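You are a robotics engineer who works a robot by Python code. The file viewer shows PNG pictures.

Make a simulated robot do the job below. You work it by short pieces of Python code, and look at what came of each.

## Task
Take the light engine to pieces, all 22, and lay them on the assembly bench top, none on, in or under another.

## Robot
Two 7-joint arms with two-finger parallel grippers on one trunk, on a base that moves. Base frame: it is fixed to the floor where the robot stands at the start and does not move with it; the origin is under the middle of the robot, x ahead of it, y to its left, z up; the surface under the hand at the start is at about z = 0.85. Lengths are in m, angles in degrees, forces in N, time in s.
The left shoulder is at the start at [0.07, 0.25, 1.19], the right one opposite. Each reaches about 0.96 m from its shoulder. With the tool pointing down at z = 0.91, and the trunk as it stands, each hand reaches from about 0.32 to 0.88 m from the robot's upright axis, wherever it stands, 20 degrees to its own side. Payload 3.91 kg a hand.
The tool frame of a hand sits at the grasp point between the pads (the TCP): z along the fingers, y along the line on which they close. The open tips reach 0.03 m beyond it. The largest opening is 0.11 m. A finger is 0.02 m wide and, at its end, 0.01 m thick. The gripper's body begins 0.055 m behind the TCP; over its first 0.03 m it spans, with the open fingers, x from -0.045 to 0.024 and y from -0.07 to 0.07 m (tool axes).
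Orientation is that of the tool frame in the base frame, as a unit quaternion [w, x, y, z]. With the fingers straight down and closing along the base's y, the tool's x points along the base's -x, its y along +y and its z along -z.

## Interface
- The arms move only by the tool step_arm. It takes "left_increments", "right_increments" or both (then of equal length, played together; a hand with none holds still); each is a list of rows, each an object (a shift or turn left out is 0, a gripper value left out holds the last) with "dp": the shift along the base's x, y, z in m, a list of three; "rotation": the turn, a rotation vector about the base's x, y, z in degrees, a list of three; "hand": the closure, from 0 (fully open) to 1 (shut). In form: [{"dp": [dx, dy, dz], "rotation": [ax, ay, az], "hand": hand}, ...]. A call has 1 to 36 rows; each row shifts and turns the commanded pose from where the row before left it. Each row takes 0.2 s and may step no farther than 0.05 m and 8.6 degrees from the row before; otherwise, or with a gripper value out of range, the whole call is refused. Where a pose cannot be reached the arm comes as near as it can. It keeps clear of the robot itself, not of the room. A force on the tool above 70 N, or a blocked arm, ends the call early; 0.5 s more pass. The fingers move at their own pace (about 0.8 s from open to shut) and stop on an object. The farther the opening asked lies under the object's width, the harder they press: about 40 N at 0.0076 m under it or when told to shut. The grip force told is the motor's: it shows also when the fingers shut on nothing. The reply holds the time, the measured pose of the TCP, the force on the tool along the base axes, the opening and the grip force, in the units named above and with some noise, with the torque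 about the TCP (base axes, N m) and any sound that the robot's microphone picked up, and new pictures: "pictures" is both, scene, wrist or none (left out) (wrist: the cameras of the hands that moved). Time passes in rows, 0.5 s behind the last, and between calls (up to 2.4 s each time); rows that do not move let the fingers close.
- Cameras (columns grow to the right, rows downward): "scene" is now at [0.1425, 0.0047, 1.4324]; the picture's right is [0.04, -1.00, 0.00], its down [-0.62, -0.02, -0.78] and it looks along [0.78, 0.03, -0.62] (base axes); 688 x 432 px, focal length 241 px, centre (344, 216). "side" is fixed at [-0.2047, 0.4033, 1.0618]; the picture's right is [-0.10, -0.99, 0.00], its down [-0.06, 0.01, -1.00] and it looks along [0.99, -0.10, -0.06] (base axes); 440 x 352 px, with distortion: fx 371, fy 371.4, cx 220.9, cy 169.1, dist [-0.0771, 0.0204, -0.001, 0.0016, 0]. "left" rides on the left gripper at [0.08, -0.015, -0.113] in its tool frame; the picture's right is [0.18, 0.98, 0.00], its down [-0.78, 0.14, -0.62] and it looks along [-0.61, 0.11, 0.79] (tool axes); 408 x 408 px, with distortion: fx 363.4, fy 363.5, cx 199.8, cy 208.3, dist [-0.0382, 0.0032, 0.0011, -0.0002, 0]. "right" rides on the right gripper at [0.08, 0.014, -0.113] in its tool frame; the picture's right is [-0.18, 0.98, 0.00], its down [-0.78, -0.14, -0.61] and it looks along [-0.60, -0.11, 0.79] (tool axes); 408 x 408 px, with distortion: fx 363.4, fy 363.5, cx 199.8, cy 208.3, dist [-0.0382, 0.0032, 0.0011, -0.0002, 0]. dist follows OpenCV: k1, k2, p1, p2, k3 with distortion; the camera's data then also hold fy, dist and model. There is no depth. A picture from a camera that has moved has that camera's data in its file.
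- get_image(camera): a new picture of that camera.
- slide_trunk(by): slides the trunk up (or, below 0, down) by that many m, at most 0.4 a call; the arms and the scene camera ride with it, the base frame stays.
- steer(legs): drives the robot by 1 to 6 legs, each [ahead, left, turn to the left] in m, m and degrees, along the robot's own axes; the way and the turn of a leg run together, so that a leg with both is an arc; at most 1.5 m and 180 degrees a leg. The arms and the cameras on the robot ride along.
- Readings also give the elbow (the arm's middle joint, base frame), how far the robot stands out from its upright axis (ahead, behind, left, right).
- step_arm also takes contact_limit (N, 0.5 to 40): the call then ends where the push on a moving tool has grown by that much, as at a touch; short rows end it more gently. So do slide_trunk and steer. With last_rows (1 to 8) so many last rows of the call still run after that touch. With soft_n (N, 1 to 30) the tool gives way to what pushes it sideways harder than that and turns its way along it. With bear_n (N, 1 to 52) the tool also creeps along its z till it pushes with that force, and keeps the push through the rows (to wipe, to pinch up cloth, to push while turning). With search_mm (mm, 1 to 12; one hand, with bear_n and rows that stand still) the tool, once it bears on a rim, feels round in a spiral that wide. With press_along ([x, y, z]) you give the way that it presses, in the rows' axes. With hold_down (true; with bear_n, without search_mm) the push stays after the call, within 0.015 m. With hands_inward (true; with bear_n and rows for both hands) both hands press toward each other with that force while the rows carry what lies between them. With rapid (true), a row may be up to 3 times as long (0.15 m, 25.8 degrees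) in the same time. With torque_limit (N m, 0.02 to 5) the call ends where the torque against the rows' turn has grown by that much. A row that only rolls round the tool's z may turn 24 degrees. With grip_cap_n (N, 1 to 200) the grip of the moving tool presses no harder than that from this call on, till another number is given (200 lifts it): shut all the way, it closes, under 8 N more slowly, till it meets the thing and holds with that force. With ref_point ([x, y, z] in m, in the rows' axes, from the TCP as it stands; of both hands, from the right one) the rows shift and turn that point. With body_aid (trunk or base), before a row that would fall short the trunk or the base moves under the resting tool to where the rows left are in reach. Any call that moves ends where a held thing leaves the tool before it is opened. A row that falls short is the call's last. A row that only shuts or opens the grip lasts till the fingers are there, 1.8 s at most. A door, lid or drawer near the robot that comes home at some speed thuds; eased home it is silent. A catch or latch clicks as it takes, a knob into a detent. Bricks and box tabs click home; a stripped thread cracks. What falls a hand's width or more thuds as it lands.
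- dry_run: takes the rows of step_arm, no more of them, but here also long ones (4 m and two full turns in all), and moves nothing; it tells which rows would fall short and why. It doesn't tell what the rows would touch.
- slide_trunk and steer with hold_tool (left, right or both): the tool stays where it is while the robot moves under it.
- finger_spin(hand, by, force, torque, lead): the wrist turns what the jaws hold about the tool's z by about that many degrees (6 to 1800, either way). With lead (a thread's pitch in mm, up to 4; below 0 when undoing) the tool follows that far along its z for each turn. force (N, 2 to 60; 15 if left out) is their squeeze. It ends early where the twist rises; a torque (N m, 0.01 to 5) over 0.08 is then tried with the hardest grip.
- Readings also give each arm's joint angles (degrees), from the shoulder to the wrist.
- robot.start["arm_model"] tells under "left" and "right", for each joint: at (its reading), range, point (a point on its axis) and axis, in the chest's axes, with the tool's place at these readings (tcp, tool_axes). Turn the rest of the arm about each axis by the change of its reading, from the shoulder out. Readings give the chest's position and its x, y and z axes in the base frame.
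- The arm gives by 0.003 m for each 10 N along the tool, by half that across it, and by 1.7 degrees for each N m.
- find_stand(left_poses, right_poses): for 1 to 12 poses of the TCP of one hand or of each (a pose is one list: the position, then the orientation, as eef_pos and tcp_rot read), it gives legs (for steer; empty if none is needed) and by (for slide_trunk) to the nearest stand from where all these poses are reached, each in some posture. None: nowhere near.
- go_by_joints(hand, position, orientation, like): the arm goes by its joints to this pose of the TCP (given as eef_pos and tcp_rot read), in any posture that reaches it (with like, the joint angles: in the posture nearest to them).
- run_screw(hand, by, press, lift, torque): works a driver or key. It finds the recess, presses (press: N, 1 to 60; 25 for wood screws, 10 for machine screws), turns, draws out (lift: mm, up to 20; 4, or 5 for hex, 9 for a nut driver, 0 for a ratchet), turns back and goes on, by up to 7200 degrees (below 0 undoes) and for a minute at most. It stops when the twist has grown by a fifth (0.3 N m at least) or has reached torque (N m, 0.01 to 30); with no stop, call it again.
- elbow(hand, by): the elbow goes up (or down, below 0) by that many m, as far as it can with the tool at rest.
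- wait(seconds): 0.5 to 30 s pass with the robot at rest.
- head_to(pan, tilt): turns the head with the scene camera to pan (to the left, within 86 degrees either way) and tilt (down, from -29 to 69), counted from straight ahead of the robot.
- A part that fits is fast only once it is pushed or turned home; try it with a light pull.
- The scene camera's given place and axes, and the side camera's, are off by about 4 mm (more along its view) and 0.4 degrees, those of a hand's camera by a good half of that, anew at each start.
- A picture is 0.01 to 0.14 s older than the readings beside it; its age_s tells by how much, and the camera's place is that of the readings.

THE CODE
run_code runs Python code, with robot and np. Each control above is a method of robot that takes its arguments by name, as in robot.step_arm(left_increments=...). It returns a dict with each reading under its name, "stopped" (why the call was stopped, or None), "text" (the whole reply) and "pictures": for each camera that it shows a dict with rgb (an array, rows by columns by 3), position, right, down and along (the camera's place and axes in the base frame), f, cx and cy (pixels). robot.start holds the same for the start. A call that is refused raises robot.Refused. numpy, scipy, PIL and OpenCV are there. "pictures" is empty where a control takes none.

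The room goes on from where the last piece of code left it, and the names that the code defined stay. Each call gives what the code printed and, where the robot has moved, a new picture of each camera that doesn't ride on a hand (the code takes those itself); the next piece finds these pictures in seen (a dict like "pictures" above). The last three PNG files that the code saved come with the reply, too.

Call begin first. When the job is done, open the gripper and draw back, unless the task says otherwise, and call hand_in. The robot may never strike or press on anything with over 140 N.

Request:
begin()

```text
The code runs in /workdir/runs/start0.
t: 0.0
left_eef_pos: [0.5, 0.3536, 1.185]
left_tcp_rot: [-0.001, 0.0, 1.0, -0.001]
left_force: [-0.7, -0.1, 0.2]
left_moment: [0.0, 0.01, -0.02]
left_grip_width: 0.11
left_finger_force: 0.1
left_joint angles: [-22.7, 129.4, 31.3, 109.8, 124.9, -80.7, 35.4]
left_elbow: [0.1848, 0.5518, 1.4235]
right_eef_pos: [0.5596, -0.0367, 1.1635]
right_tcp_rot: [0.0, 0.0, 1.0, -0.001]
right_force: [0.3, -0.1, -0.3]
right_moment: [-0.03, -0.02, 0.03]
right_grip_width: 0.1098
right_finger_force: 0.0
right_joint angles: [89.9, 18.2, -64.8, 94.1, -88.4, 115.1, -103.9]
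right_elbow: [0.4578, -0.3581, 1.1988]
trunk travel left (down, up): [-0.625, 0.315]
robot x, y, heading: [-0.0035, 0.0002, -0.2]
stands out: [0.608, 0.29, 0.642, 0.435]
chest position: [0.0039, 0.0021, 1.1885]
chest axes: [[1.0, 0.0, -0.0037], [0.0, 1.0, -0.0011], [0.0037, 0.0011, 1.0]]
head pan, tilt: [2.1, 38.2]
at 0 s; pictures: scene, side
```

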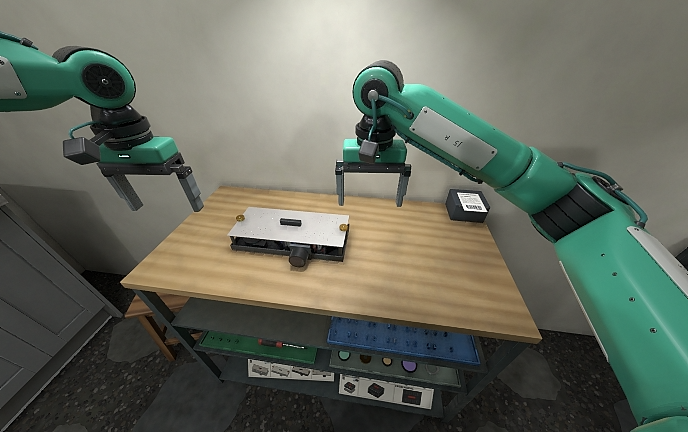

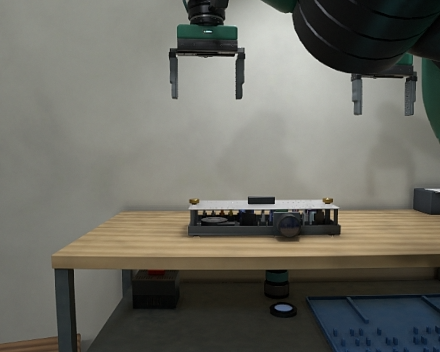

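```python
from PIL import Image
import cv2, json
print(robot.start.keys())
print(robot.start['text'])
print(robot.start['arm_model'])
for k,v in robot.start['pictures'].items():
    print(k,{a:b for a,b in v.items() if a!='rgb'})
def save(rgb,name,box=None,s=3):
    im=Image.fromarray(rgb)
    if box: im=im.crop(box)
    im=im.resize((int(im.width*s),int(im.height*s)),Image.LANCZOS); im.save(name)
p=robot.start['pictures']['scene']
save(p['rgb'],'a.png',(200,170,380,290),6)
save(p['rgb'],'b.png',(160,300,500,432),4)
save(robot.start['pictures']['side']['rgb'],'c.png',(160,170,380,260),5)
```

```text
dict_keys(['stopped', 'text', 't', 'left_eef_pos', 'left_tcp_rot', 'left_force', 'left_moment', 'left_grip_width', 'left_finger_force', 'left_joint angles', 'left_elbow', 'right_eef_pos', 'right_tcp_rot', 'right_force', 'right_moment', 'right_grip_width', 'right_finger_force', 'right_joint angles', 'right_elbow', 'trunk travel left (down, up)', 'robot x, y, heading', 'stands out', 'chest position', 'chest axes', 'head pan, tilt', 'pictures', 'arm_model'])
t: 0.0
left_eef_pos: [0.5, 0.3536, 1.185]
left_tcp_rot: [-0.001, 0.0, 1.0, -0.001]
left_force: [-0.7, -0.1, 0.2]
left_moment: [0.0, 0.01, -0.02]
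left_grip_width: 0.11
left_finger_force: 0.1
left_joint angles: [-22.7, 129.4, 31.3, 109.8, 124.9, -80.7, 35.4]
left_elbow: [0.1848, 0.5518, 1.4235]
right_eef_pos: [0.5596, -0.0367, 1.1635]
right_tcp_rot: [0.0, 0.0, 1.0, -0.001]
right_force: [0.3, -0.1, -0.3]
right_moment: [-0.03, -0.02, 0.03]
right_grip_width: 0.1098
right_finger_force: 0.0
right_joint angles: [89.9, 18.2, -64.8, 94.1, -88.4, 115.1, -103.9]
right_elbow: [0.4578, -0.3581, 1.1988]
trunk travel left (down, up): [-0.625, 0.315]
robot x, y, heading: [-0.0035, 0.0002, -0.2]
stands out: [0.608, 0.29, 0.642, 0.435]
chest position: [0.0039, 0.0021, 1.1885]
chest axes: [[1.0, 0.0, -0.0037], [0.0, 1.0, -0.0011], [0.0037, 0.0011, 1.0]]
head pan, tilt: [2.1, 38.2]
{'left': {'at': [-22.65, 129.44, 31.32, 109.78, 124.86, -80.7, 35.42], 'range': [[-66.0, 170.0], [-23.0, 147.0], [-147.0, 147.0], [2.0, 144.0], [-164.0, 164.0], [-115.0, 115.0], [-172.0, 172.0]], 'point': [[0.0656, 0.1731, 0.0008], [0.0656, 0.2487, 0.0009], [0.0947, 0.3413, 0.0714], [0.1814, 0.5508, 0.2369], [0.2877, 0.4953, 0.2297], [0.4903, 0.3515, 0.1902], [0.4906, 0.3515, 0.1352]], 'axis': [[0.0, -1.0, -0.0011], [0.9243, 0.0004, -0.3817], [-0.2425, -0.7716, -0.588], [0.2286, 0.5436, -0.8076], [-0.8052, 0.5718, 0.157], [-0.5796, -0.8149, -0.0048], [-0.0065, -0.0012, 1.0]], 'slides': [False, False, False, False, False, False, False], 'tcp': [0.4915, 0.3517, 0.0002], 'tool_axes': [[-1.0, 0.0001, -0.0065], [0.0001, 1.0, 0.0012], [0.0065, 0.0012, -1.0]]}, 'right': {'at': [89.88, 18.22, -64.76, 94.06, -88.39, 115.1, -103.85], 'range': [[-66.0, 170.0], [-23.0, 147.0], [-147.0, 147.0], [2.0, 144.0], [-164.0, 164.0], [-115.0, 115.0], [-172.0, 172.0]], 'point': [[0.0656, -0.1757, 0.0004], [0.0656, -0.2513, 0.0003], [0.1795, -0.2888, 0.0004], [0.4511, -0.3592, 0.0093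], [0.4958, -0.2602, 0.0605], [0.5497, -0.0391, 0.1679], [0.5501, -0.0391, 0.1129]], 'axis': [[0.0, -1.0, -0.0011], [0.0016, 0.0011, -1.0], [0.9498, -0.3127, 0.0012], [-0.1348, -0.4061, 0.9038], [0.2142, 0.8787, 0.4267], [-0.9709, 0.2396, -0.0061], [0.0066, 0.0012, -1.0]], 'slides': [False, False, False, False, False, False, False], 'tcp': [0.551, -0.0389, -0.0221], 'tool_axes': [[-1.0, 0.0002, -0.0066], [0.0001, 1.0, 0.0012], [0.0066, 0.0012, -1.0]]}}
scene {'position': array([0.1425, 0.0047, 1.4324]), 'right': array([ 0.0363, -0.9993,  0.001 ]), 'down': array([-0.6205, -0.0233, -0.7839]), 'along': array([ 0.7834,  0.0279, -0.6209]), 'f': 241.2, 'cx': 344.0, 'cy': 216.0, 'age_s': 0.045}
right {'position': array([ 0.4805, -0.0215,  1.2765]), 'right': array([ 0.1788,  0.9839, -0.0013]), 'down': array([ 0.7762, -0.1402,  0.6147]), 'along': array([ 0.6046, -0.1108, -0.7888]), 'f': 363.4, 'cx': 199.8, 'cy': 208.3, 'fy': 363.5, 'dist': array([-0.0382,  0.0032,  0.0011, -0.0002,  0.    ]), 'model': 'radial', 'age_s': 0.038}
left {'position': array([0.4205, 0.3389, 1.2997]), 'right': array([-1.773e-01,  9.841e-01, -2.000e-04]), 'down': array([0.7767, 0.1401, 0.614 ]), 'along': array([ 0.6043,  0.1088, -0.7893]), 'f': 363.4, 'cx': 199.8, 'cy': 208.3, 'fy': 363.5, 'dist': array([-0.0382,  0.0032,  0.0011, -0.0002,  0.    ]), 'model': 'radial', 'age_s': 0.022}
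side {'position': array([-0.2047,  0.4033,  1.0618]), 'right': array([-0.1032, -0.9947,  0.    ]), 'down': array([-0.0554,  0.0057, -0.9984]), 'along': array([ 0.9931, -0.103 , -0.0557]), 'f': 371.0, 'cx': 220.9, 'cy': 169.1, 'fy': 371.4, 'dist': array([-0.0771,  0.0204, -0.001 ,  0.0016,  0.    ]), 'model': 'radial', 'age_s': 0.078}
at 0 s; pictures: a.png, b.png, c.png
```

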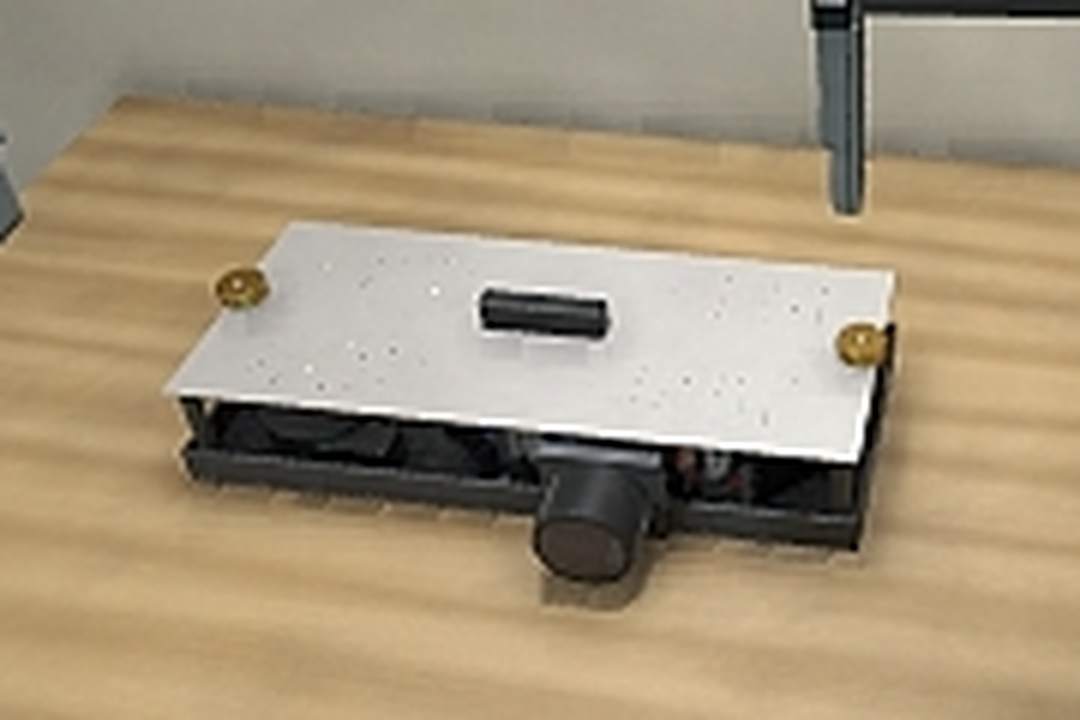

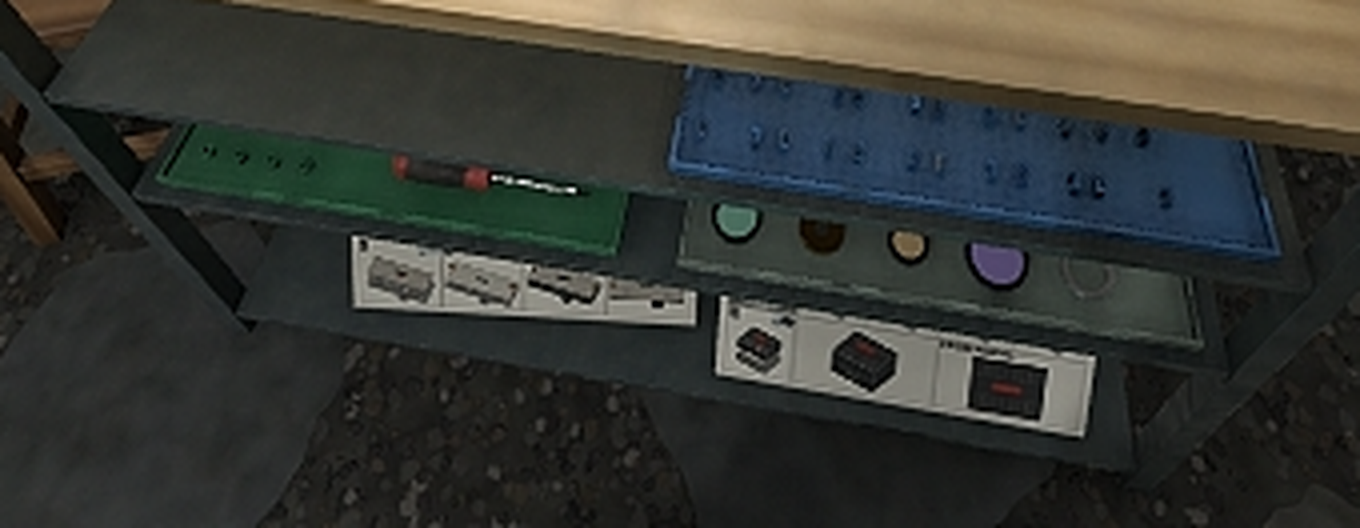

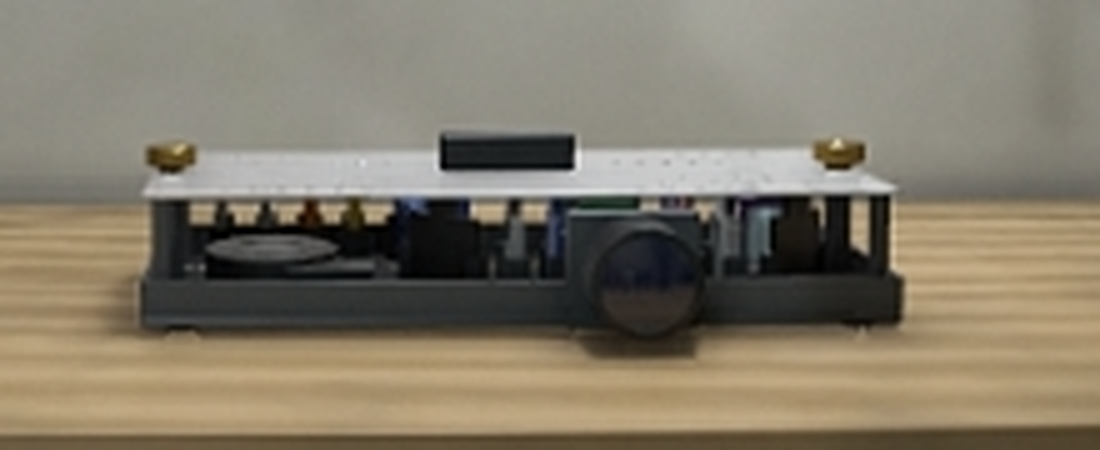

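```python
from scipy.spatial.transform import Rotation as Rot
np.set_printoptions(precision=4,suppress=True)
def ray(p,u,v):
    f=p['f']; fy=p.get('fy',f)
    if 'dist' in p:
        K=np.array([[f,0,p['cx']],[0,fy,p['cy']],[0,0,1.]])
        x,y=cv2.undistortPoints(np.array([[[u,v]]],float),K,np.array(p['dist'],float))[0,0]
    else: x,y=(u-p['cx'])/f,(v-p['cy'])/fy
    d=x*np.array(p['right'])+y*np.array(p['down'])+np.array(p['along'])
    return np.array(p['position']),d/np.linalg.norm(d)
def onz(p,u,v,z):
    o,d=ray(p,u,v); return o+d*(z-o[2])/d[2]
def proj(p,X):
    X=np.atleast_2d(np.array(X,float))-p['position']
    x=X@p['right']/(X@p['along']); y=X@p['down']/(X@p['along'])
    if 'dist' in p:
        k1,k2,p1,p2,k3=p['dist']; r=x*x+y*y; s=1+k1*r+k2*r*r+k3*r**3
        x,y=x*s+2*p1*x*y+p2*(r+2*x*x), y*s+p1*(r+2*y*y)+2*p2*x*y
    return np.stack([p['cx']+p['f']*x,p['cy']+p.get('fy',p['f'])*y],-1)
def tri(obs):
    A=np.zeros((3,3));b=np.zeros(3);rs=[]
    for p,u,v in obs:
        o,d=ray(p,u,v);M=np.eye(3)-np.outer(d,d);A+=M;b+=M@o;rs.append((o,M))
    X=np.linalg.solve(A,b)
    return X,[round(float(np.linalg.norm(M@(X-o)))*1000,1) for o,M in rs]
P=robot.start['pictures']
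sc,sd=P['scene'],P['side']
print('screwL',tri([(sc,200+241/6,170+287/6),(sd,160+171/5,170+155/5)]))
print('screwR',tri([(sc,200+862/6,170+345/6),(sd,160+839/5,170+152/5)]))
print('lid FL',tri([(sc,200+165/6,170+390/6),(sd,160+143/5,170+194/5)]))
print('lid FR',tri([(sc,200+858/6,170+462/6),(sd,160+897/5,170+190/5)]))
print('table FL',tri([(sc,121,283),(sd,52,256)]))
for n,uv in dict(FL=(121,283),FR=(541,339),BL=(220,186),BR=(487,208)).items(): print(n,onz(sc,*uv,0.85))
save(P['left']['rgb'],'a.png',s=2);save(P['right']['rgb'],'b.png',s=2)
```

```text
screwL (array([0.7587, 0.374 , 0.9253]), [0.7, 0.7])
screwR (array([0.7217, 0.026 , 0.9263]), [0.4, 0.4])
lid FL (array([0.6842, 0.3892, 0.9165]), [0.3, 0.3])
lid FR (array([0.645 , 0.0262, 0.9177]), [0.9, 0.9])
table FL (array([0.5466, 0.6669, 0.8456]), [1.0, 1.0])
FL [0.5431 0.6605 0.85  ]
FR [ 0.4261 -0.4523  0.85  ]
BL [1.0784 0.61   0.85  ]
BR [ 0.9515 -0.5478  0.85  ]
at 0 s; pictures: a.png, b.png
```

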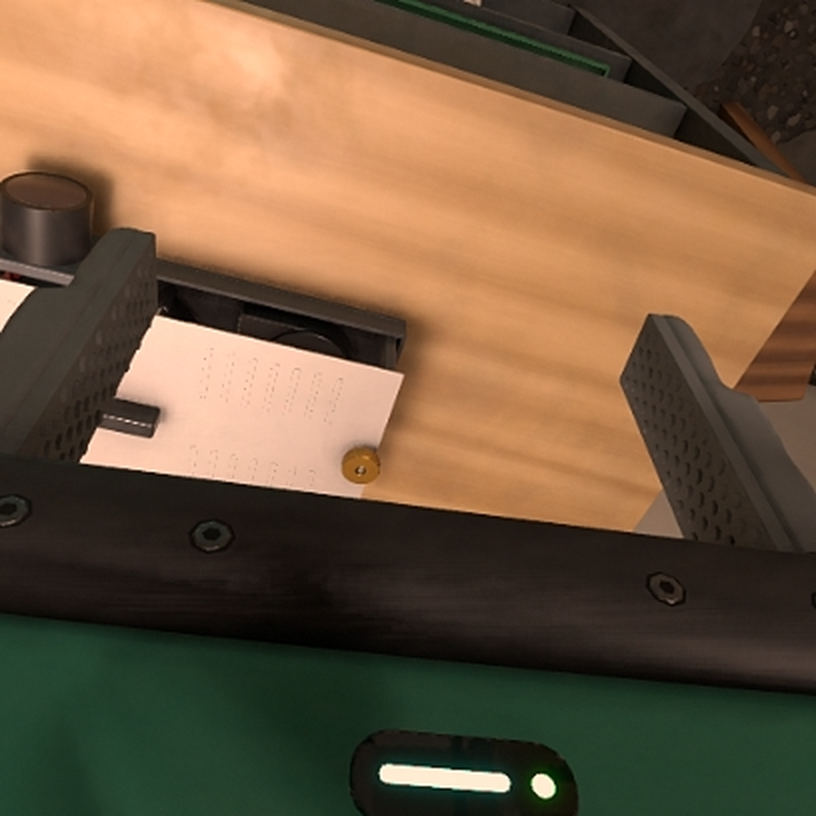

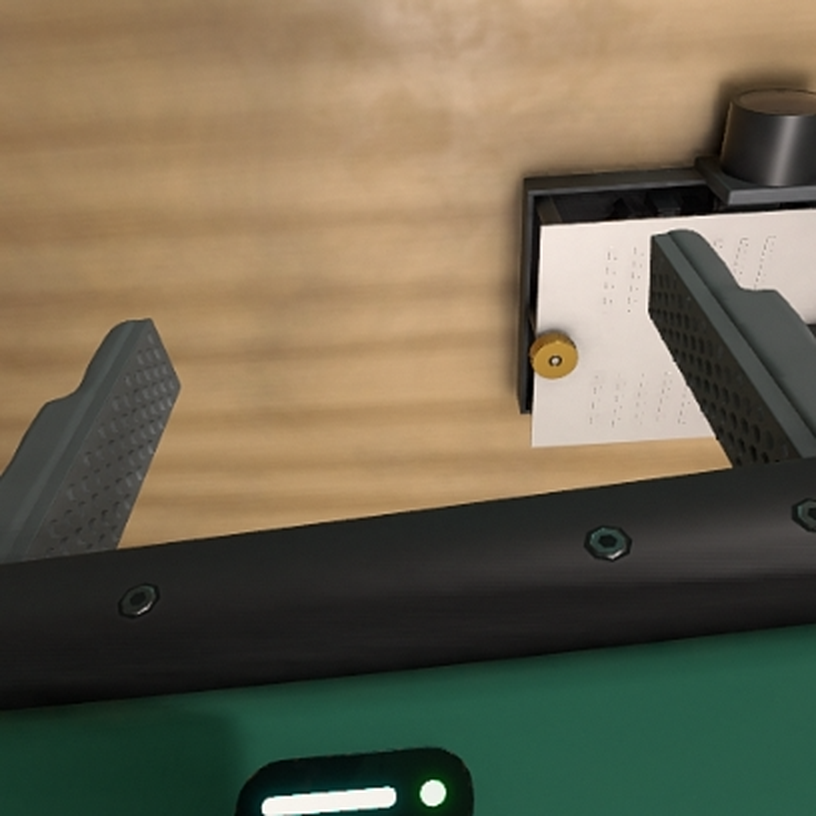

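```python
import time
r=robot.head_to(pan=60,tilt=35); save(r['pictures']['scene']['rgb'],'a.png',s=1.5)
r=robot.head_to(pan=-60,tilt=35); save(r['pictures']['scene']['rgb'],'b.png',s=1.5)
r=robot.head_to(pan=0,tilt=65); save(r['pictures']['scene']['rgb'],'c.png',s=2)
print(r['text'])
```

```text
t: 5.8
left_eef_pos: [0.5003, 0.3537, 1.1848]
left_tcp_rot: [-0.001, 0.0, 1.0, -0.001]
left_force: [0.1, 0.5, -0.5]
left_moment: [-0.01, -0.04, -0.01]
left_grip_width: 0.11
left_finger_force: 0.1
left_joint angles: [-22.7, 129.4, 31.3, 109.7, 124.9, -80.7, 35.3]
left_elbow: [0.1848, 0.5518, 1.4235]
right_eef_pos: [0.5599, -0.0366, 1.1637]
right_tcp_rot: [-0.001, 0.0, 1.0, -0.001]
right_force: [0.5, -0.5, -0.4]
right_moment: [-0.03, -0.02, 0.0]
right_grip_width: 0.1098
right_finger_force: 0.1
right_joint angles: [89.9, 18.2, -64.8, 93.9, -88.4, 115.2, -103.9]
right_elbow: [0.4565, -0.3569, 1.1971]
trunk travel left (down, up): [-0.625, 0.315]
robot x, y, heading: [-0.0035, 0.0002, -0.2]
stands out: [0.608, 0.29, 0.642, 0.434]
chest position: [0.0039, 0.0021, 1.1885]
chest axes: [[1.0, 0.0, -0.0037], [0.0, 1.0, -0.0011], [0.0037, 0.0011, 1.0]]
head pan, tilt: [-0.1, 64.9]
at 6 s; pictures: scene, side, a.png, b.png, c.png
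```

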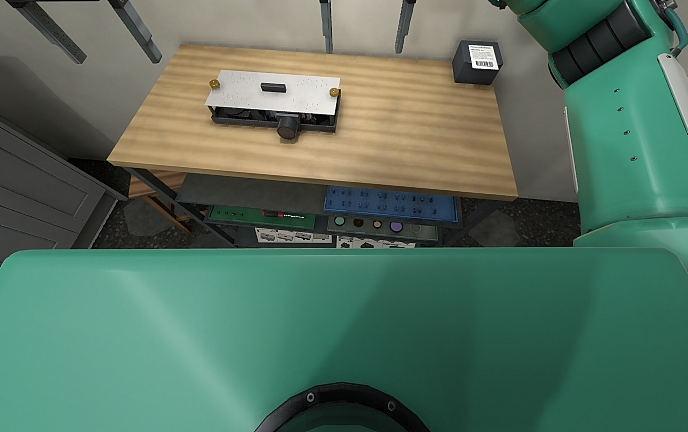

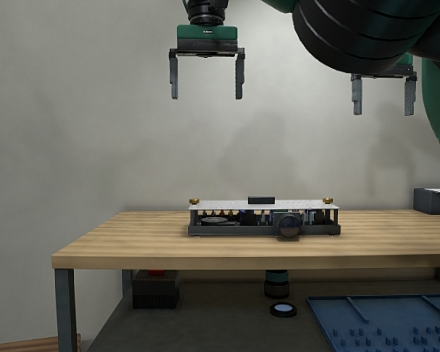

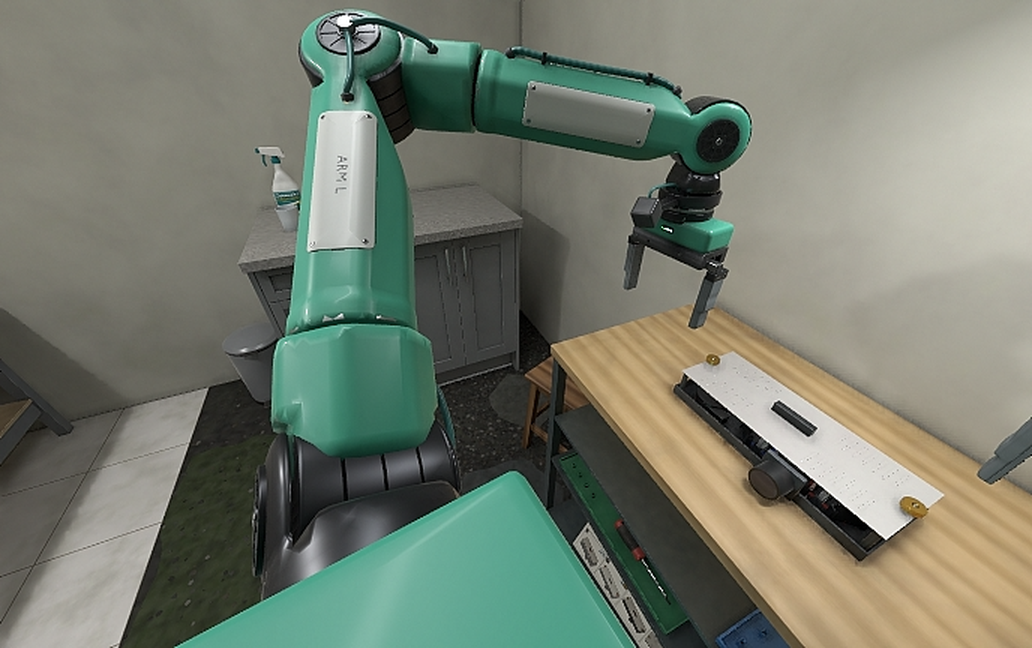

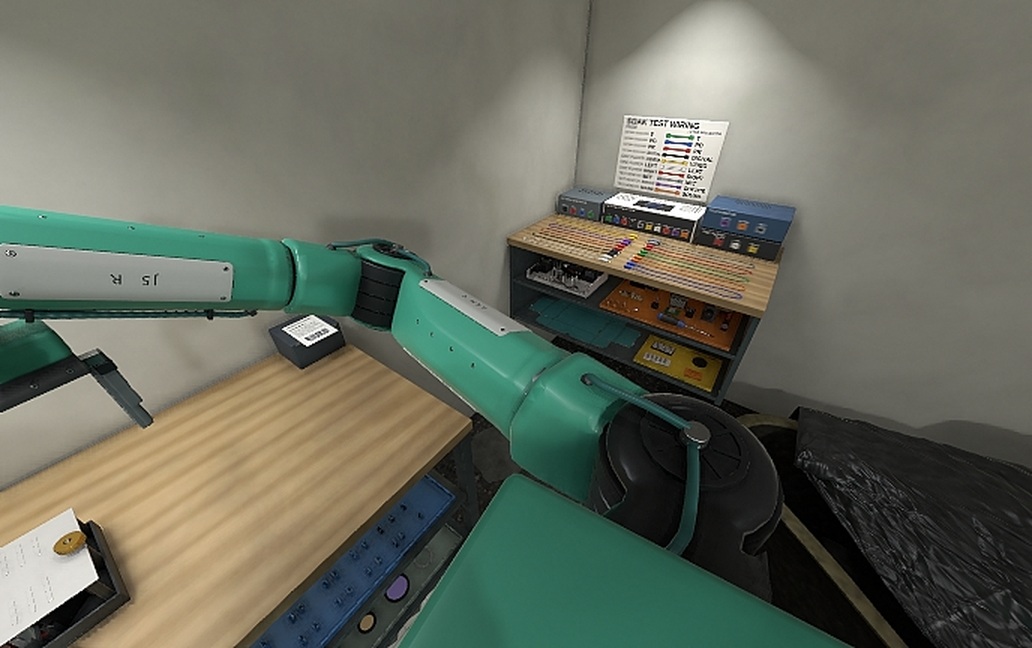

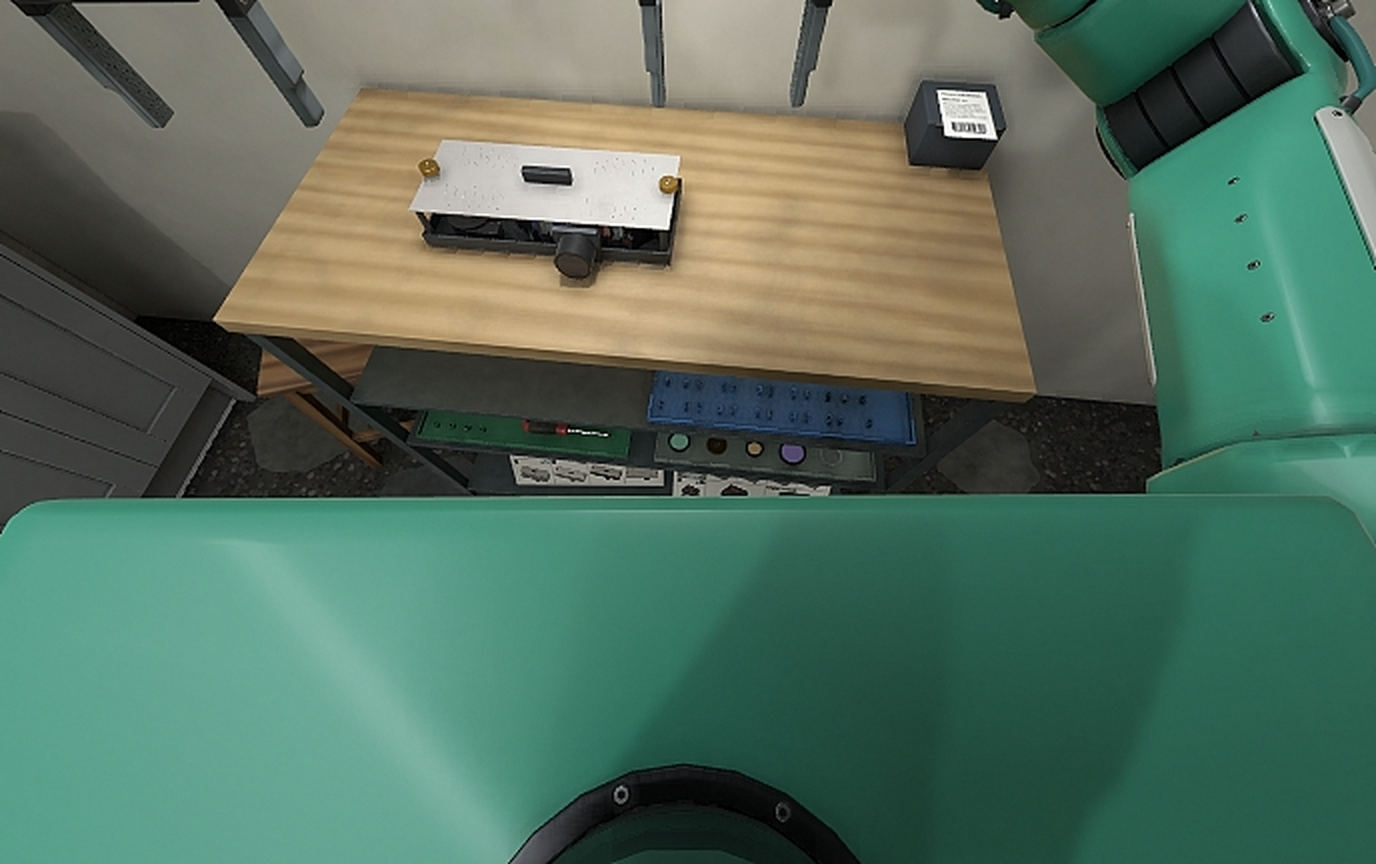

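```python
robot.head_to(pan=0,tilt=42)
r=robot.steer(legs=[[0,0,-5.8],[0.0,0.22,0],[0.085,0,0]])
print(r['text'])
```

```text
t: 10.7
left_eef_pos: [0.6396, 0.5139, 1.1854]
left_tcp_rot: [-0.001, 0.051, 0.999, -0.001]
left_force: [-0.7, 0.1, 0.7]
left_moment: [0.03, -0.02, 0.02]
left_grip_width: 0.11
left_finger_force: 0.0
left_joint angles: [-22.6, 129.4, 31.3, 109.8, 124.9, -80.8, 35.4]
left_elbow: [0.3463, 0.7412, 1.426]
right_eef_pos: [0.6595, 0.1199, 1.1646]
right_tcp_rot: [0.0, 0.049, 0.999, -0.001]
right_force: [0.5, 0.2, -0.1]
right_moment: [0.0, -0.01, 0.0]
right_grip_width: 0.1098
right_finger_force: 0.1
right_joint angles: [89.9, 18.2, -64.8, 94.0, -88.3, 115.2, -103.8]
right_elbow: [0.5249, -0.1942, 1.1978]
trunk travel left (down, up): [-0.625, 0.315]
robot x, y, heading: [0.1066, 0.2092, -5.4]
stands out: [0.607, 0.29, 0.642, 0.434]
chest position: [0.1107, 0.2124, 1.1903]
chest axes: [[0.9951, -0.0983, -0.0031], [0.0983, 0.9952, -0.0011], [0.0032, 0.0008, 1.0]]
head pan, tilt: [-0.1, 42.1]
at 11 s; pictures: scene, side
```

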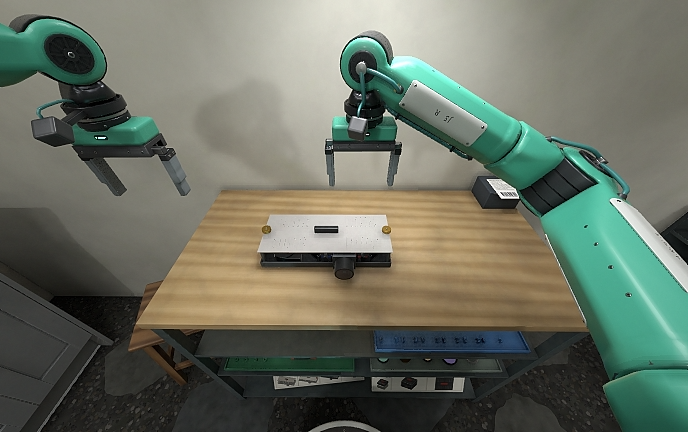

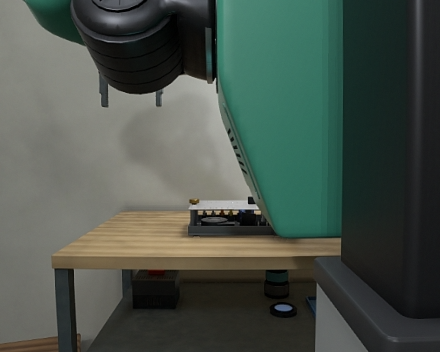

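```python
S=r
O=np.array([0.740,0.200,0.]); RT=Rot.from_euler('z',-6,degrees=True)
def W(p): return O+RT.apply(np.array(p,float))
def T(p): return RT.inv().apply(np.array(p,float)-O)
R0=Rot.from_matrix(np.diag([-1.,1,-1]))
def ori(yaw=0,pitch=0,roll=0):
    # yaw about z in bench frame; pitch>0: fingers lean toward camera side (tool +x); roll about tool x
    return RT*Rot.from_euler('z',yaw,degrees=True)*R0*Rot.from_euler('y',pitch,degrees=True)*Rot.from_euler('x',roll,degrees=True)
def q2r(q): return Rot.from_quat([q[1],q[2],q[3],q[0]])
def r2q(R): x,y,z,w=R.as_quat(); return [w,x,y,z]
def pos(h): return T(S[h+'_eef_pos'])
def rot(h): return q2r(S[h+'_tcp_rot'])
def upd(r):
    global S
    S=r
    if r.get('stopped'): print('STOPPED:',r['stopped'])
    for l in r['text'].split('\n'):
        if any(k in l.lower() for k in ('sound','heard','thud','click','short','micro')): print('>>',l)
    return r
def st(h):
    e=((RT.inv()*rot(h))*R0.inv()).as_euler('ZYX',degrees=True)
    print(h,'pos',pos(h).round(4),'ypr',e.round(1),'F',RT.inv().apply(S[h+'_force']).round(1),'M',RT.inv().apply(S[h+'_moment']).round(2),'w',S[h+'_grip_width'],'g',S[h+'_finger_force'],'q',np.round(S[h+'_joint angles']).astype(int).tolist())
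def mkrows(h,p=None,R=None,step=0.03,astep=7,g=None,n=None,start=None):
    p0,Ra=(np.array(S[h+'_eef_pos']),rot(h)) if start is None else start
    d=np.zeros(3) if p is None else W(p)-p0
    rv=np.zeros(3) if R is None else (R*Ra.inv()).as_rotvec(degrees=True)
    if n is None: n=int(max(1,np.ceil(np.linalg.norm(d)/step),np.ceil(np.linalg.norm(rv)/astep)))
    rows=[{'dp':(d/n).tolist(),'rotation':(rv/n).tolist()} for i in range(n)]
    if g is not None:
        for x in rows: x['hand']=float(g)
    return rows
def run(h,rows,**kw):
    for i in range(0,len(rows),36):
        r=upd(robot.step_arm(**{h+'_increments':rows[i:i+36]},**kw))
        if r['stopped']: break
    return r
def mv(h,p=None,R=None,step=0.03,astep=7,g=None,n=None,**kw):
    return run(h,mkrows(h,p,R,step,astep,g,n),**kw)
def rel(h,d,step=0.03,g=None,**kw):
    d=RT.apply(np.array(d,float)); n=int(max(1,np.ceil(np.linalg.norm(d)/step-1e-9)))
    rows=[{'dp':(d/n).tolist()} for i in range(n)]
    if g is not None:
        for x in rows: x['hand']=float(g)
    return run(h,rows,**kw)
def dry(h,p=None,R=None,step=0.05,astep=8):
    rows=mkrows(h,p,R,step,astep)
    if len(rows)>36: rows=mkrows(h,p,R,n=36)
    r=robot.dry_run(**{h+'_increments':rows}); return r['text']
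def cl(w): return float(np.clip(1-w/0.11,0,1))
def grip(h,w,**kw): return run(h,[{'hand':cl(w)}],**kw)
def pic(c):
    r=robot.get_image(camera=c); p=dict(r['pictures'][c])
    p['position']=T(p['position'])
    for k in ('right','down','along'): p[k]=RT.inv().apply(p[k])
    return p
def show(p,name,box=None,s=2,marks=None,gamma=1.0,grid=0):
    a=p['rgb']
    if gamma!=1: a=(255*(a/255.)**gamma).astype(np.uint8)
    if box is None: box=(0,0,a.shape[1],a.shape[0])
    a=np.array(Image.fromarray(a).crop(box).resize((int((box[2]-box[0])*s),int((box[3]-box[1])*s)),Image.BICUBIC))
    if marks is not None:
        for u,v in proj(p,marks):
            cv2.drawMarker(a,(int(round((u+.5-box[0])*s-.5)),int(round((v+.5-box[1])*s-.5))),(255,0,255),cv2.MARKER_CROSS,9,1)
    Image.fromarray(a).save(name)
print(dry('left',[-0.02,0.175,1.02],ori(0)))
print(dry('right',[-0.02,-0.175,1.02],ori(0)))
```

```text
every row is in reach
every row is in reach
at 11 s; pictures: scene, side
```

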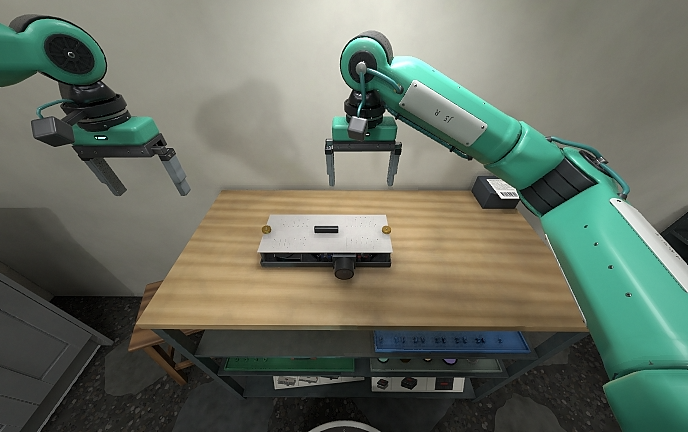

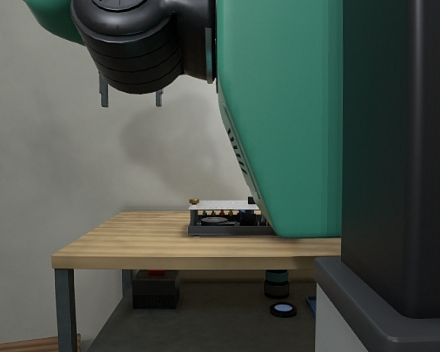

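```python
mv('right',[-0.04,-0.175,1.0],ori(0)); mv('left',[-0.04,0.175,1.0],ori(0))
st('left');st('right')
pl1=pic('left');pr1=pic('right')
show(pl1,'a.png',marks=[[0,0.175,0.926]]);show(pr1,'b.png',marks=[[0,-0.175,0.926]])
```

```text
left pos [-0.0439  0.1762  0.9998] ypr [-0.1 -0.2  0. ] F [ 0.2 -0.6  0.3] M [-0.    0.03  0.03] w 0.11 g 0.0 q [-55, 146, 41, 102, 116, -60, 49]
right pos [-0.0384 -0.1769  0.9995] ypr [-0.1  0.2 -0.1] F [ 0.1 -1.2 -0.5] M [-0.02 -0.02  0.01] w 0.1098 g 0.1 q [87, 33, -86, 99, -92, 93, -114]
at 16 s; pictures: scene, side, a.png, b.png
```

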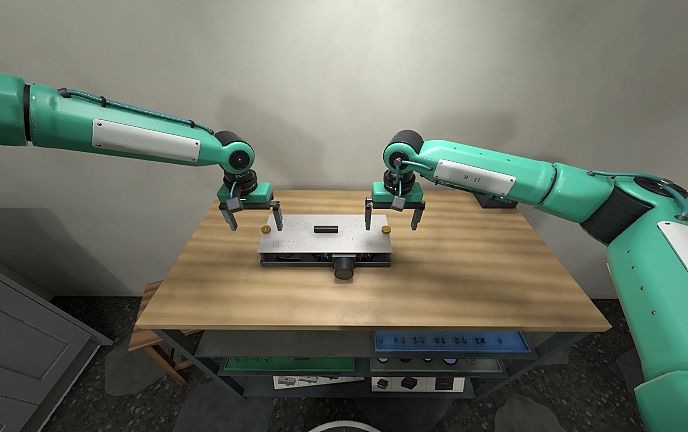

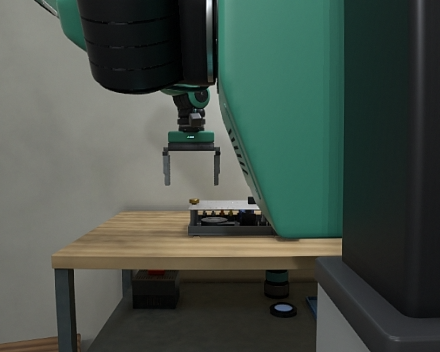

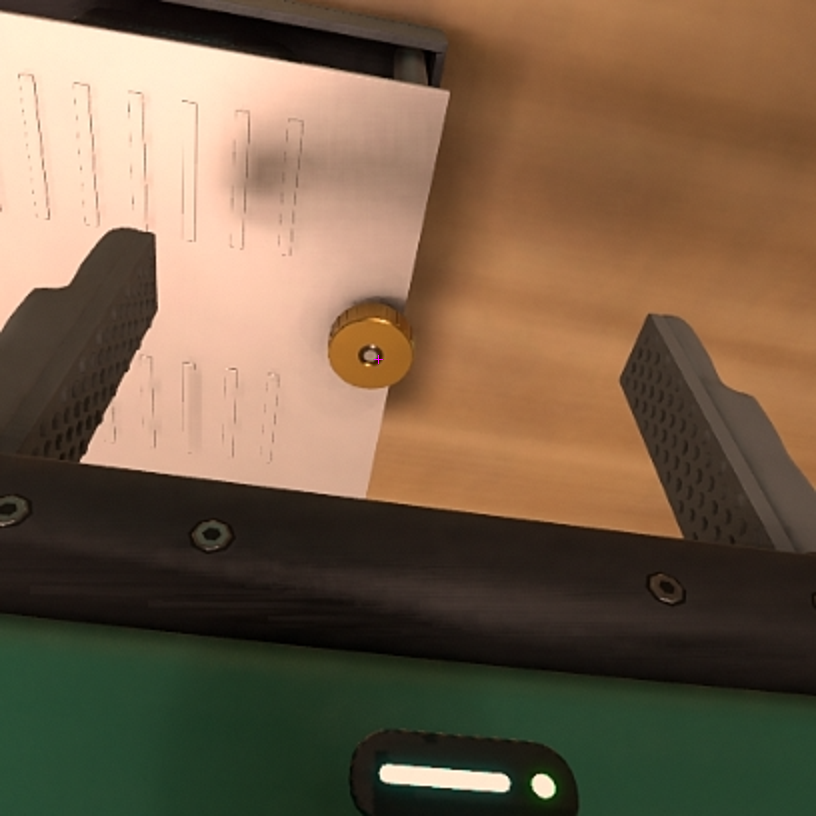

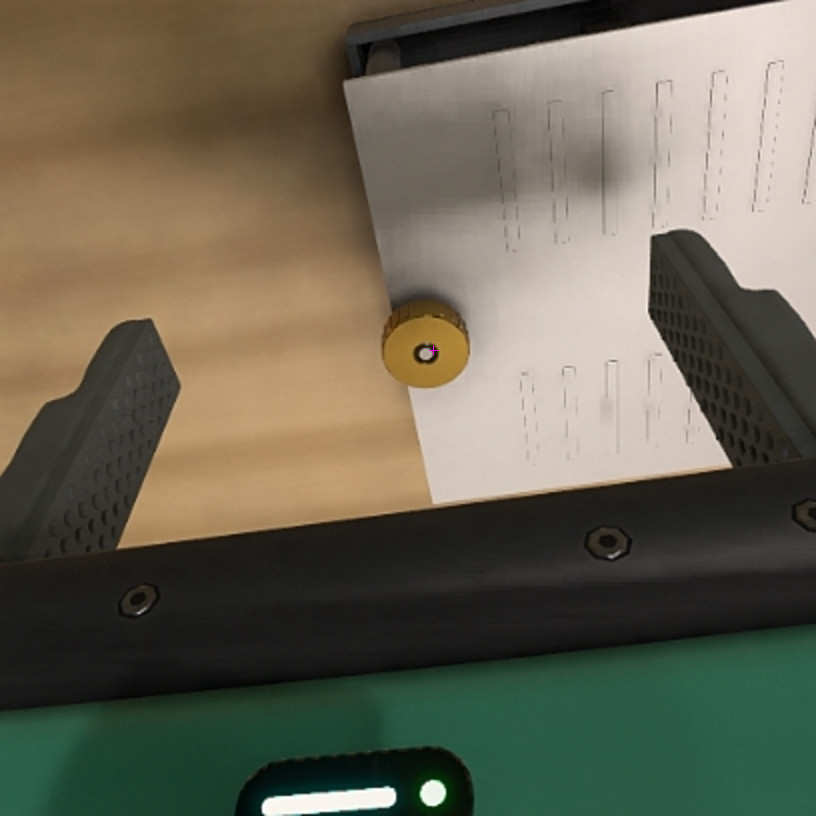

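```python
mv('left',[-0.15,0.30,1.2],ori(0))
st('left')
try:
    r=upd(robot.go_by_joints(hand='left',position=W([-0.15,0.30,1.2]).tolist(),orientation=r2q(ori(0)),like=[87,33,-86,99,-92,93,-114]))
    print(r['text'])
except robot.Refused as e: print('refused',e)
st('left')
```

```text
left pos [-0.1491  0.2979  1.2032] ypr [-0.2  0.1  0.2] F [-0.2  0.3  0.3] M [ 0.   -0.02  0.  ] w 0.11 g 0.0 q [-25, 124, 40, 111, 122, -88, 39]
t: 25.3
left_eef_pos: [0.6218, 0.5136, 1.2004]
left_tcp_rot: [0.0, 0.05, 0.999, -0.004]
left_force: [-0.7, 0.3, -0.3]
left_moment: [0.0, 0.02, 0.01]
left_grip_width: 0.11
left_finger_force: 0.1
left_joint angles: [118.6, 65.5, -92.9, 111.7, -69.8, 106.5, -131.1]
left_elbow: [0.3966, 0.7906, 1.2779]
right_eef_pos: [0.6838, 0.0295, 0.9994]
right_tcp_rot: [-0.002, 0.053, 0.999, -0.001]
right_force: [-0.2, 0.5, 0.5]
right_moment: [0.02, -0.01, -0.01]
right_grip_width: 0.1098
right_finger_force: 0.1
right_joint angles: [86.5, 33.2, -85.2, 98.8, -92.5, 93.3, -114.2]
right_elbow: [0.4778, -0.2817, 1.1708]
trunk travel left (down, up): [-0.625, 0.315]
robot x, y, heading: [0.1065, 0.2093, -5.4]
stands out: [0.643, 0.29, 0.681, 0.523]
chest position: [0.1111, 0.2109, 1.1905]
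chest axes: [[0.9951, -0.0983, -0.0037], [0.0983, 0.9952, -0.0008], [0.0038, 0.0004, 1.0]]
head pan, tilt: [-0.1, 42.1]
left pos [-0.1503  0.2995  1.2004] ypr [ 0.3 -0.  -0.5] F [-0.7  0.2 -0.3] M [-0.    0.02  0.01] w 0.11 g 0.1 q [119, 66, -93, 112, -70, 106, -131]
at 25 s; pictures: scene, side
```

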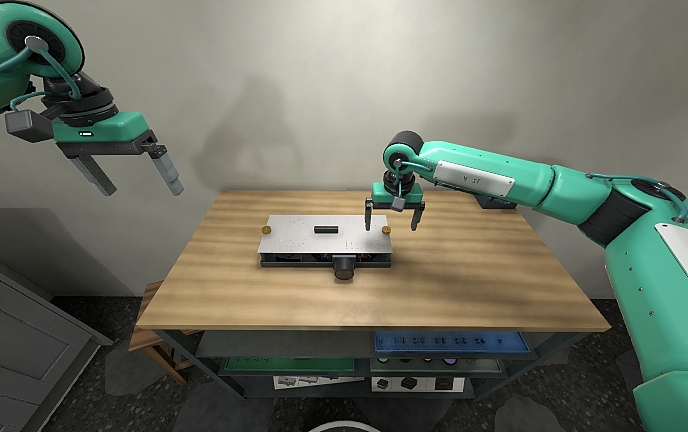

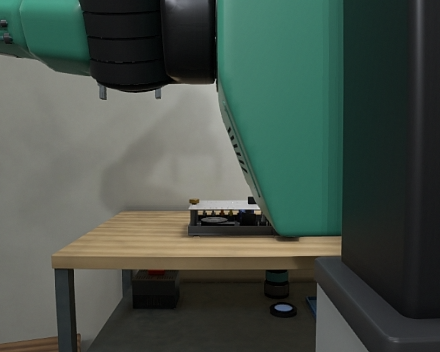

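```python
def picT(h):
    r=robot.get_image(camera=h); p=dict(r['pictures'][h])
    p['position']=T(p['position'])
    for k in ('right','down','along'): p[k]=RT.inv().apply(p[k])
    return p,r
p,r=picT('right'); print(r.keys()); print(r['text'])
def yawmv(h,p,yaw,**kw):
    # move with a pure yaw change (may be > 180)
    e=((RT.inv()*rot(h))*R0.inv()).as_euler('ZYX',degrees=True)[0]
    return mv(h,p,ori(yaw),**kw)
CAL={'left':[],'right':[]}
for h,sg in (('right',-1),('left',1)):
    nut=np.array([0,sg*0.175,0])
    if h=='left': mv('left',[-0.04,0.175,1.05],ori(0))
    for yaw,back,side,z in [(0,0.04,0,1.0),(0,0.0,0.0,0.98),(0,0.13,0.03,1.05),(60,0.04,0,1.0),(120,0.02,0,0.99),(175,0.04,0,1.0),(175,0.10,-0.03,1.04),(90,0.0,0.0,1.05),(0,0.04,0,1.05)]:
        Rz=Rot.from_euler('z',sg*yaw,degrees=True)
        tp=nut+Rz.apply([-back,side,0])+[0,0,z]
        t=dry(h,tp,ori(sg*yaw))
        if 'every row' not in t: print(yaw,t); continue
        mv(h,tp,ori(sg*yaw)); upd(robot.wait(seconds=0.5))
        p=pic(h); p['tcp']=pos(h); p['R']=RT.inv()*rot(h); CAL[h].append(p); st(h)
    mv(h,[-0.1,sg*0.3,1.1],ori(0))
for h,n in (('right','a.png'),('left','b.png')):
    ims=[c['rgb'][:290] for c in CAL[h]]
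    while len(ims)<9: ims.append(np.zeros_like(ims[0]))
    Image.fromarray(np.vstack([np.hstack(ims[i:i+3]) for i in (0,3,6)])).save(n)
```

```text
dict_keys(['stopped', 'text', 'taken', 'pictures'])
taken
right pos [-0.041  -0.1768  1.0006] ypr [-0.2 -0.2  0.2] F [-0.4 -0.6  0.5] M [0.01 0.01 0.  ] w 0.1098 g 0.0 q [86, 34, -85, 100, -93, 93, -114]
right pos [ 0.0006 -0.1741  0.9792] ypr [ 0.2  0.1 -0.1] F [-0.4 -0.2  0.2] M [0.02 0.01 0.02] w 0.1098 g 0.0 q [85, 30, -86, 91, -94, 92, -120]
right pos [-0.1306 -0.1456  1.0527] ypr [ 0.2 -0.1  0. ] F [-0.3  0.4  0.3] M [0.02 0.01 0.02] w 0.1098 g 0.0 q [91, 33, -83, 114, -86, 96, -99]
right pos [-0.0206 -0.1401  0.9969] ypr [-60.1  -0.2   0.3] F [-0.  -0.7 -1.1] M [ 0.01 -0.01  0.02] w 0.1098 g 0.0 q [87, 28, -86, 93, -93, 93, -54]
right pos [ 0.0112 -0.1576  0.9903] ypr [-119.9    0.2    0.2] F [0.2 0.  1.1] M [0.02 0.   0.  ] w 0.1098 g 0.1 q [86, 28, -86, 88, -94, 92, 0]
right pos [ 0.0391 -0.1708  1.0001] ypr [-174.9    0.2   -0.2] F [-0.7 -0.2  0. ] M [-0.01 -0.01  0.02] w 0.1098 g 0.0 q [86, 27, -84, 82, -94, 93, 50]
right pos [ 0.0967 -0.1383  1.0392] ypr [-174.9   -0.    -0.2] F [-0.2 -0.4 -0.1] M [-0.01  0.02  0.04] w 0.1098 g 0.1 q [90, 17, -83, 65, -93, 96, 43]
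right pos [-0.0006 -0.1716  1.0501] ypr [-90.5  -0.2   0. ] F [ 0.9 -0.7  0.4] M [-0.01 -0.04 -0.01] w 0.1098 g 0.1 q [90, 30, -82, 90, -90, 98, -29]
right pos [-0.0396 -0.1755  1.0498] ypr [ 0.2  0.1 -0. ] F [-0.4  0.4 -0.1] M [ 0.02 -0.02  0.03] w 0.1098 g 0.1 q [89, 33, -81, 98, -90, 98, -114]
left pos [-0.0385  0.1756  0.9989] ypr [-0.3  0.1  0.2] F [-0.1  0.8  0. ] M [-0.02  0.01 -0.02] w 0.11 g 0.1 q [99, 45, -103, 101, -85, 83, -125]
left pos [-0.0017  0.1749  0.9798] ypr [ 0.3 -0.1  0.3] F [-0.2  0.1 -0.8] M [-0.02 -0.02 -0.01] w 0.11 g 0.0 q [97, 41, -103, 94, -86, 82, -129]
left pos [-0.1303  0.2061  1.0492] ypr [ 0.3 -0.2 -0.3] F [-0.3 -0.1 -0.7] M [-0.01 -0.03  0.  ] w 0.11 g 0.1 q [105, 56, -101, 118, -82, 87, -119]
left pos [-0.019   0.14    1.0003] ypr [60.   0.1 -0.2] F [-1.4 -0.8  0.4] M [ 0.02 -0.01  0.  ] w 0.11 g 0.1 q [100, 39, -103, 97, -84, 82, -64]
left pos [0.0106 0.1569 0.9905] ypr [119.9  -0.1   0.2] F [-0.4  0.2 -0.2] M [ 0.04 -0.01  0.01] w 0.11 g 0.1 q [100, 38, -105, 91, -82, 81, -9]
left pos [0.0393 0.1712 1.0003] ypr [174.7   0.    0. ] F [ 0.2  0.6 -0.3] M [-0.03 -0.   -0.01] w 0.11 g 0.1 q [101, 37, -107, 85, -80, 81, 40]
left pos [0.1012 0.1967 1.0406] ypr [175.    0.4   0.1] F [-0.  -0.6 -0.4] M [0.01 0.01 0.  ] w 0.11 g 0.0 q [102, 32, -106, 69, -77, 85, 30]
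left pos [0.0004 0.1756 1.0495] ypr [90.2 -0.  -0.2] F [ 0.3 -0.6 -0.2] M [ 0.02  0.01 -0.01] w 0.11 g 0.1 q [103, 41, -102, 93, -80, 87, -40]
left pos [-0.0409  0.1744  1.0492] ypr [-0.2  0.1 -0.1] F [ 0.1 -0.3 -0.5] M [-0.    0.02  0.01] w 0.11 g 0.0 q [101, 45, -98, 101, -82, 89, -125]
at 74 s; pictures: scene, side, a.png, b.png
```

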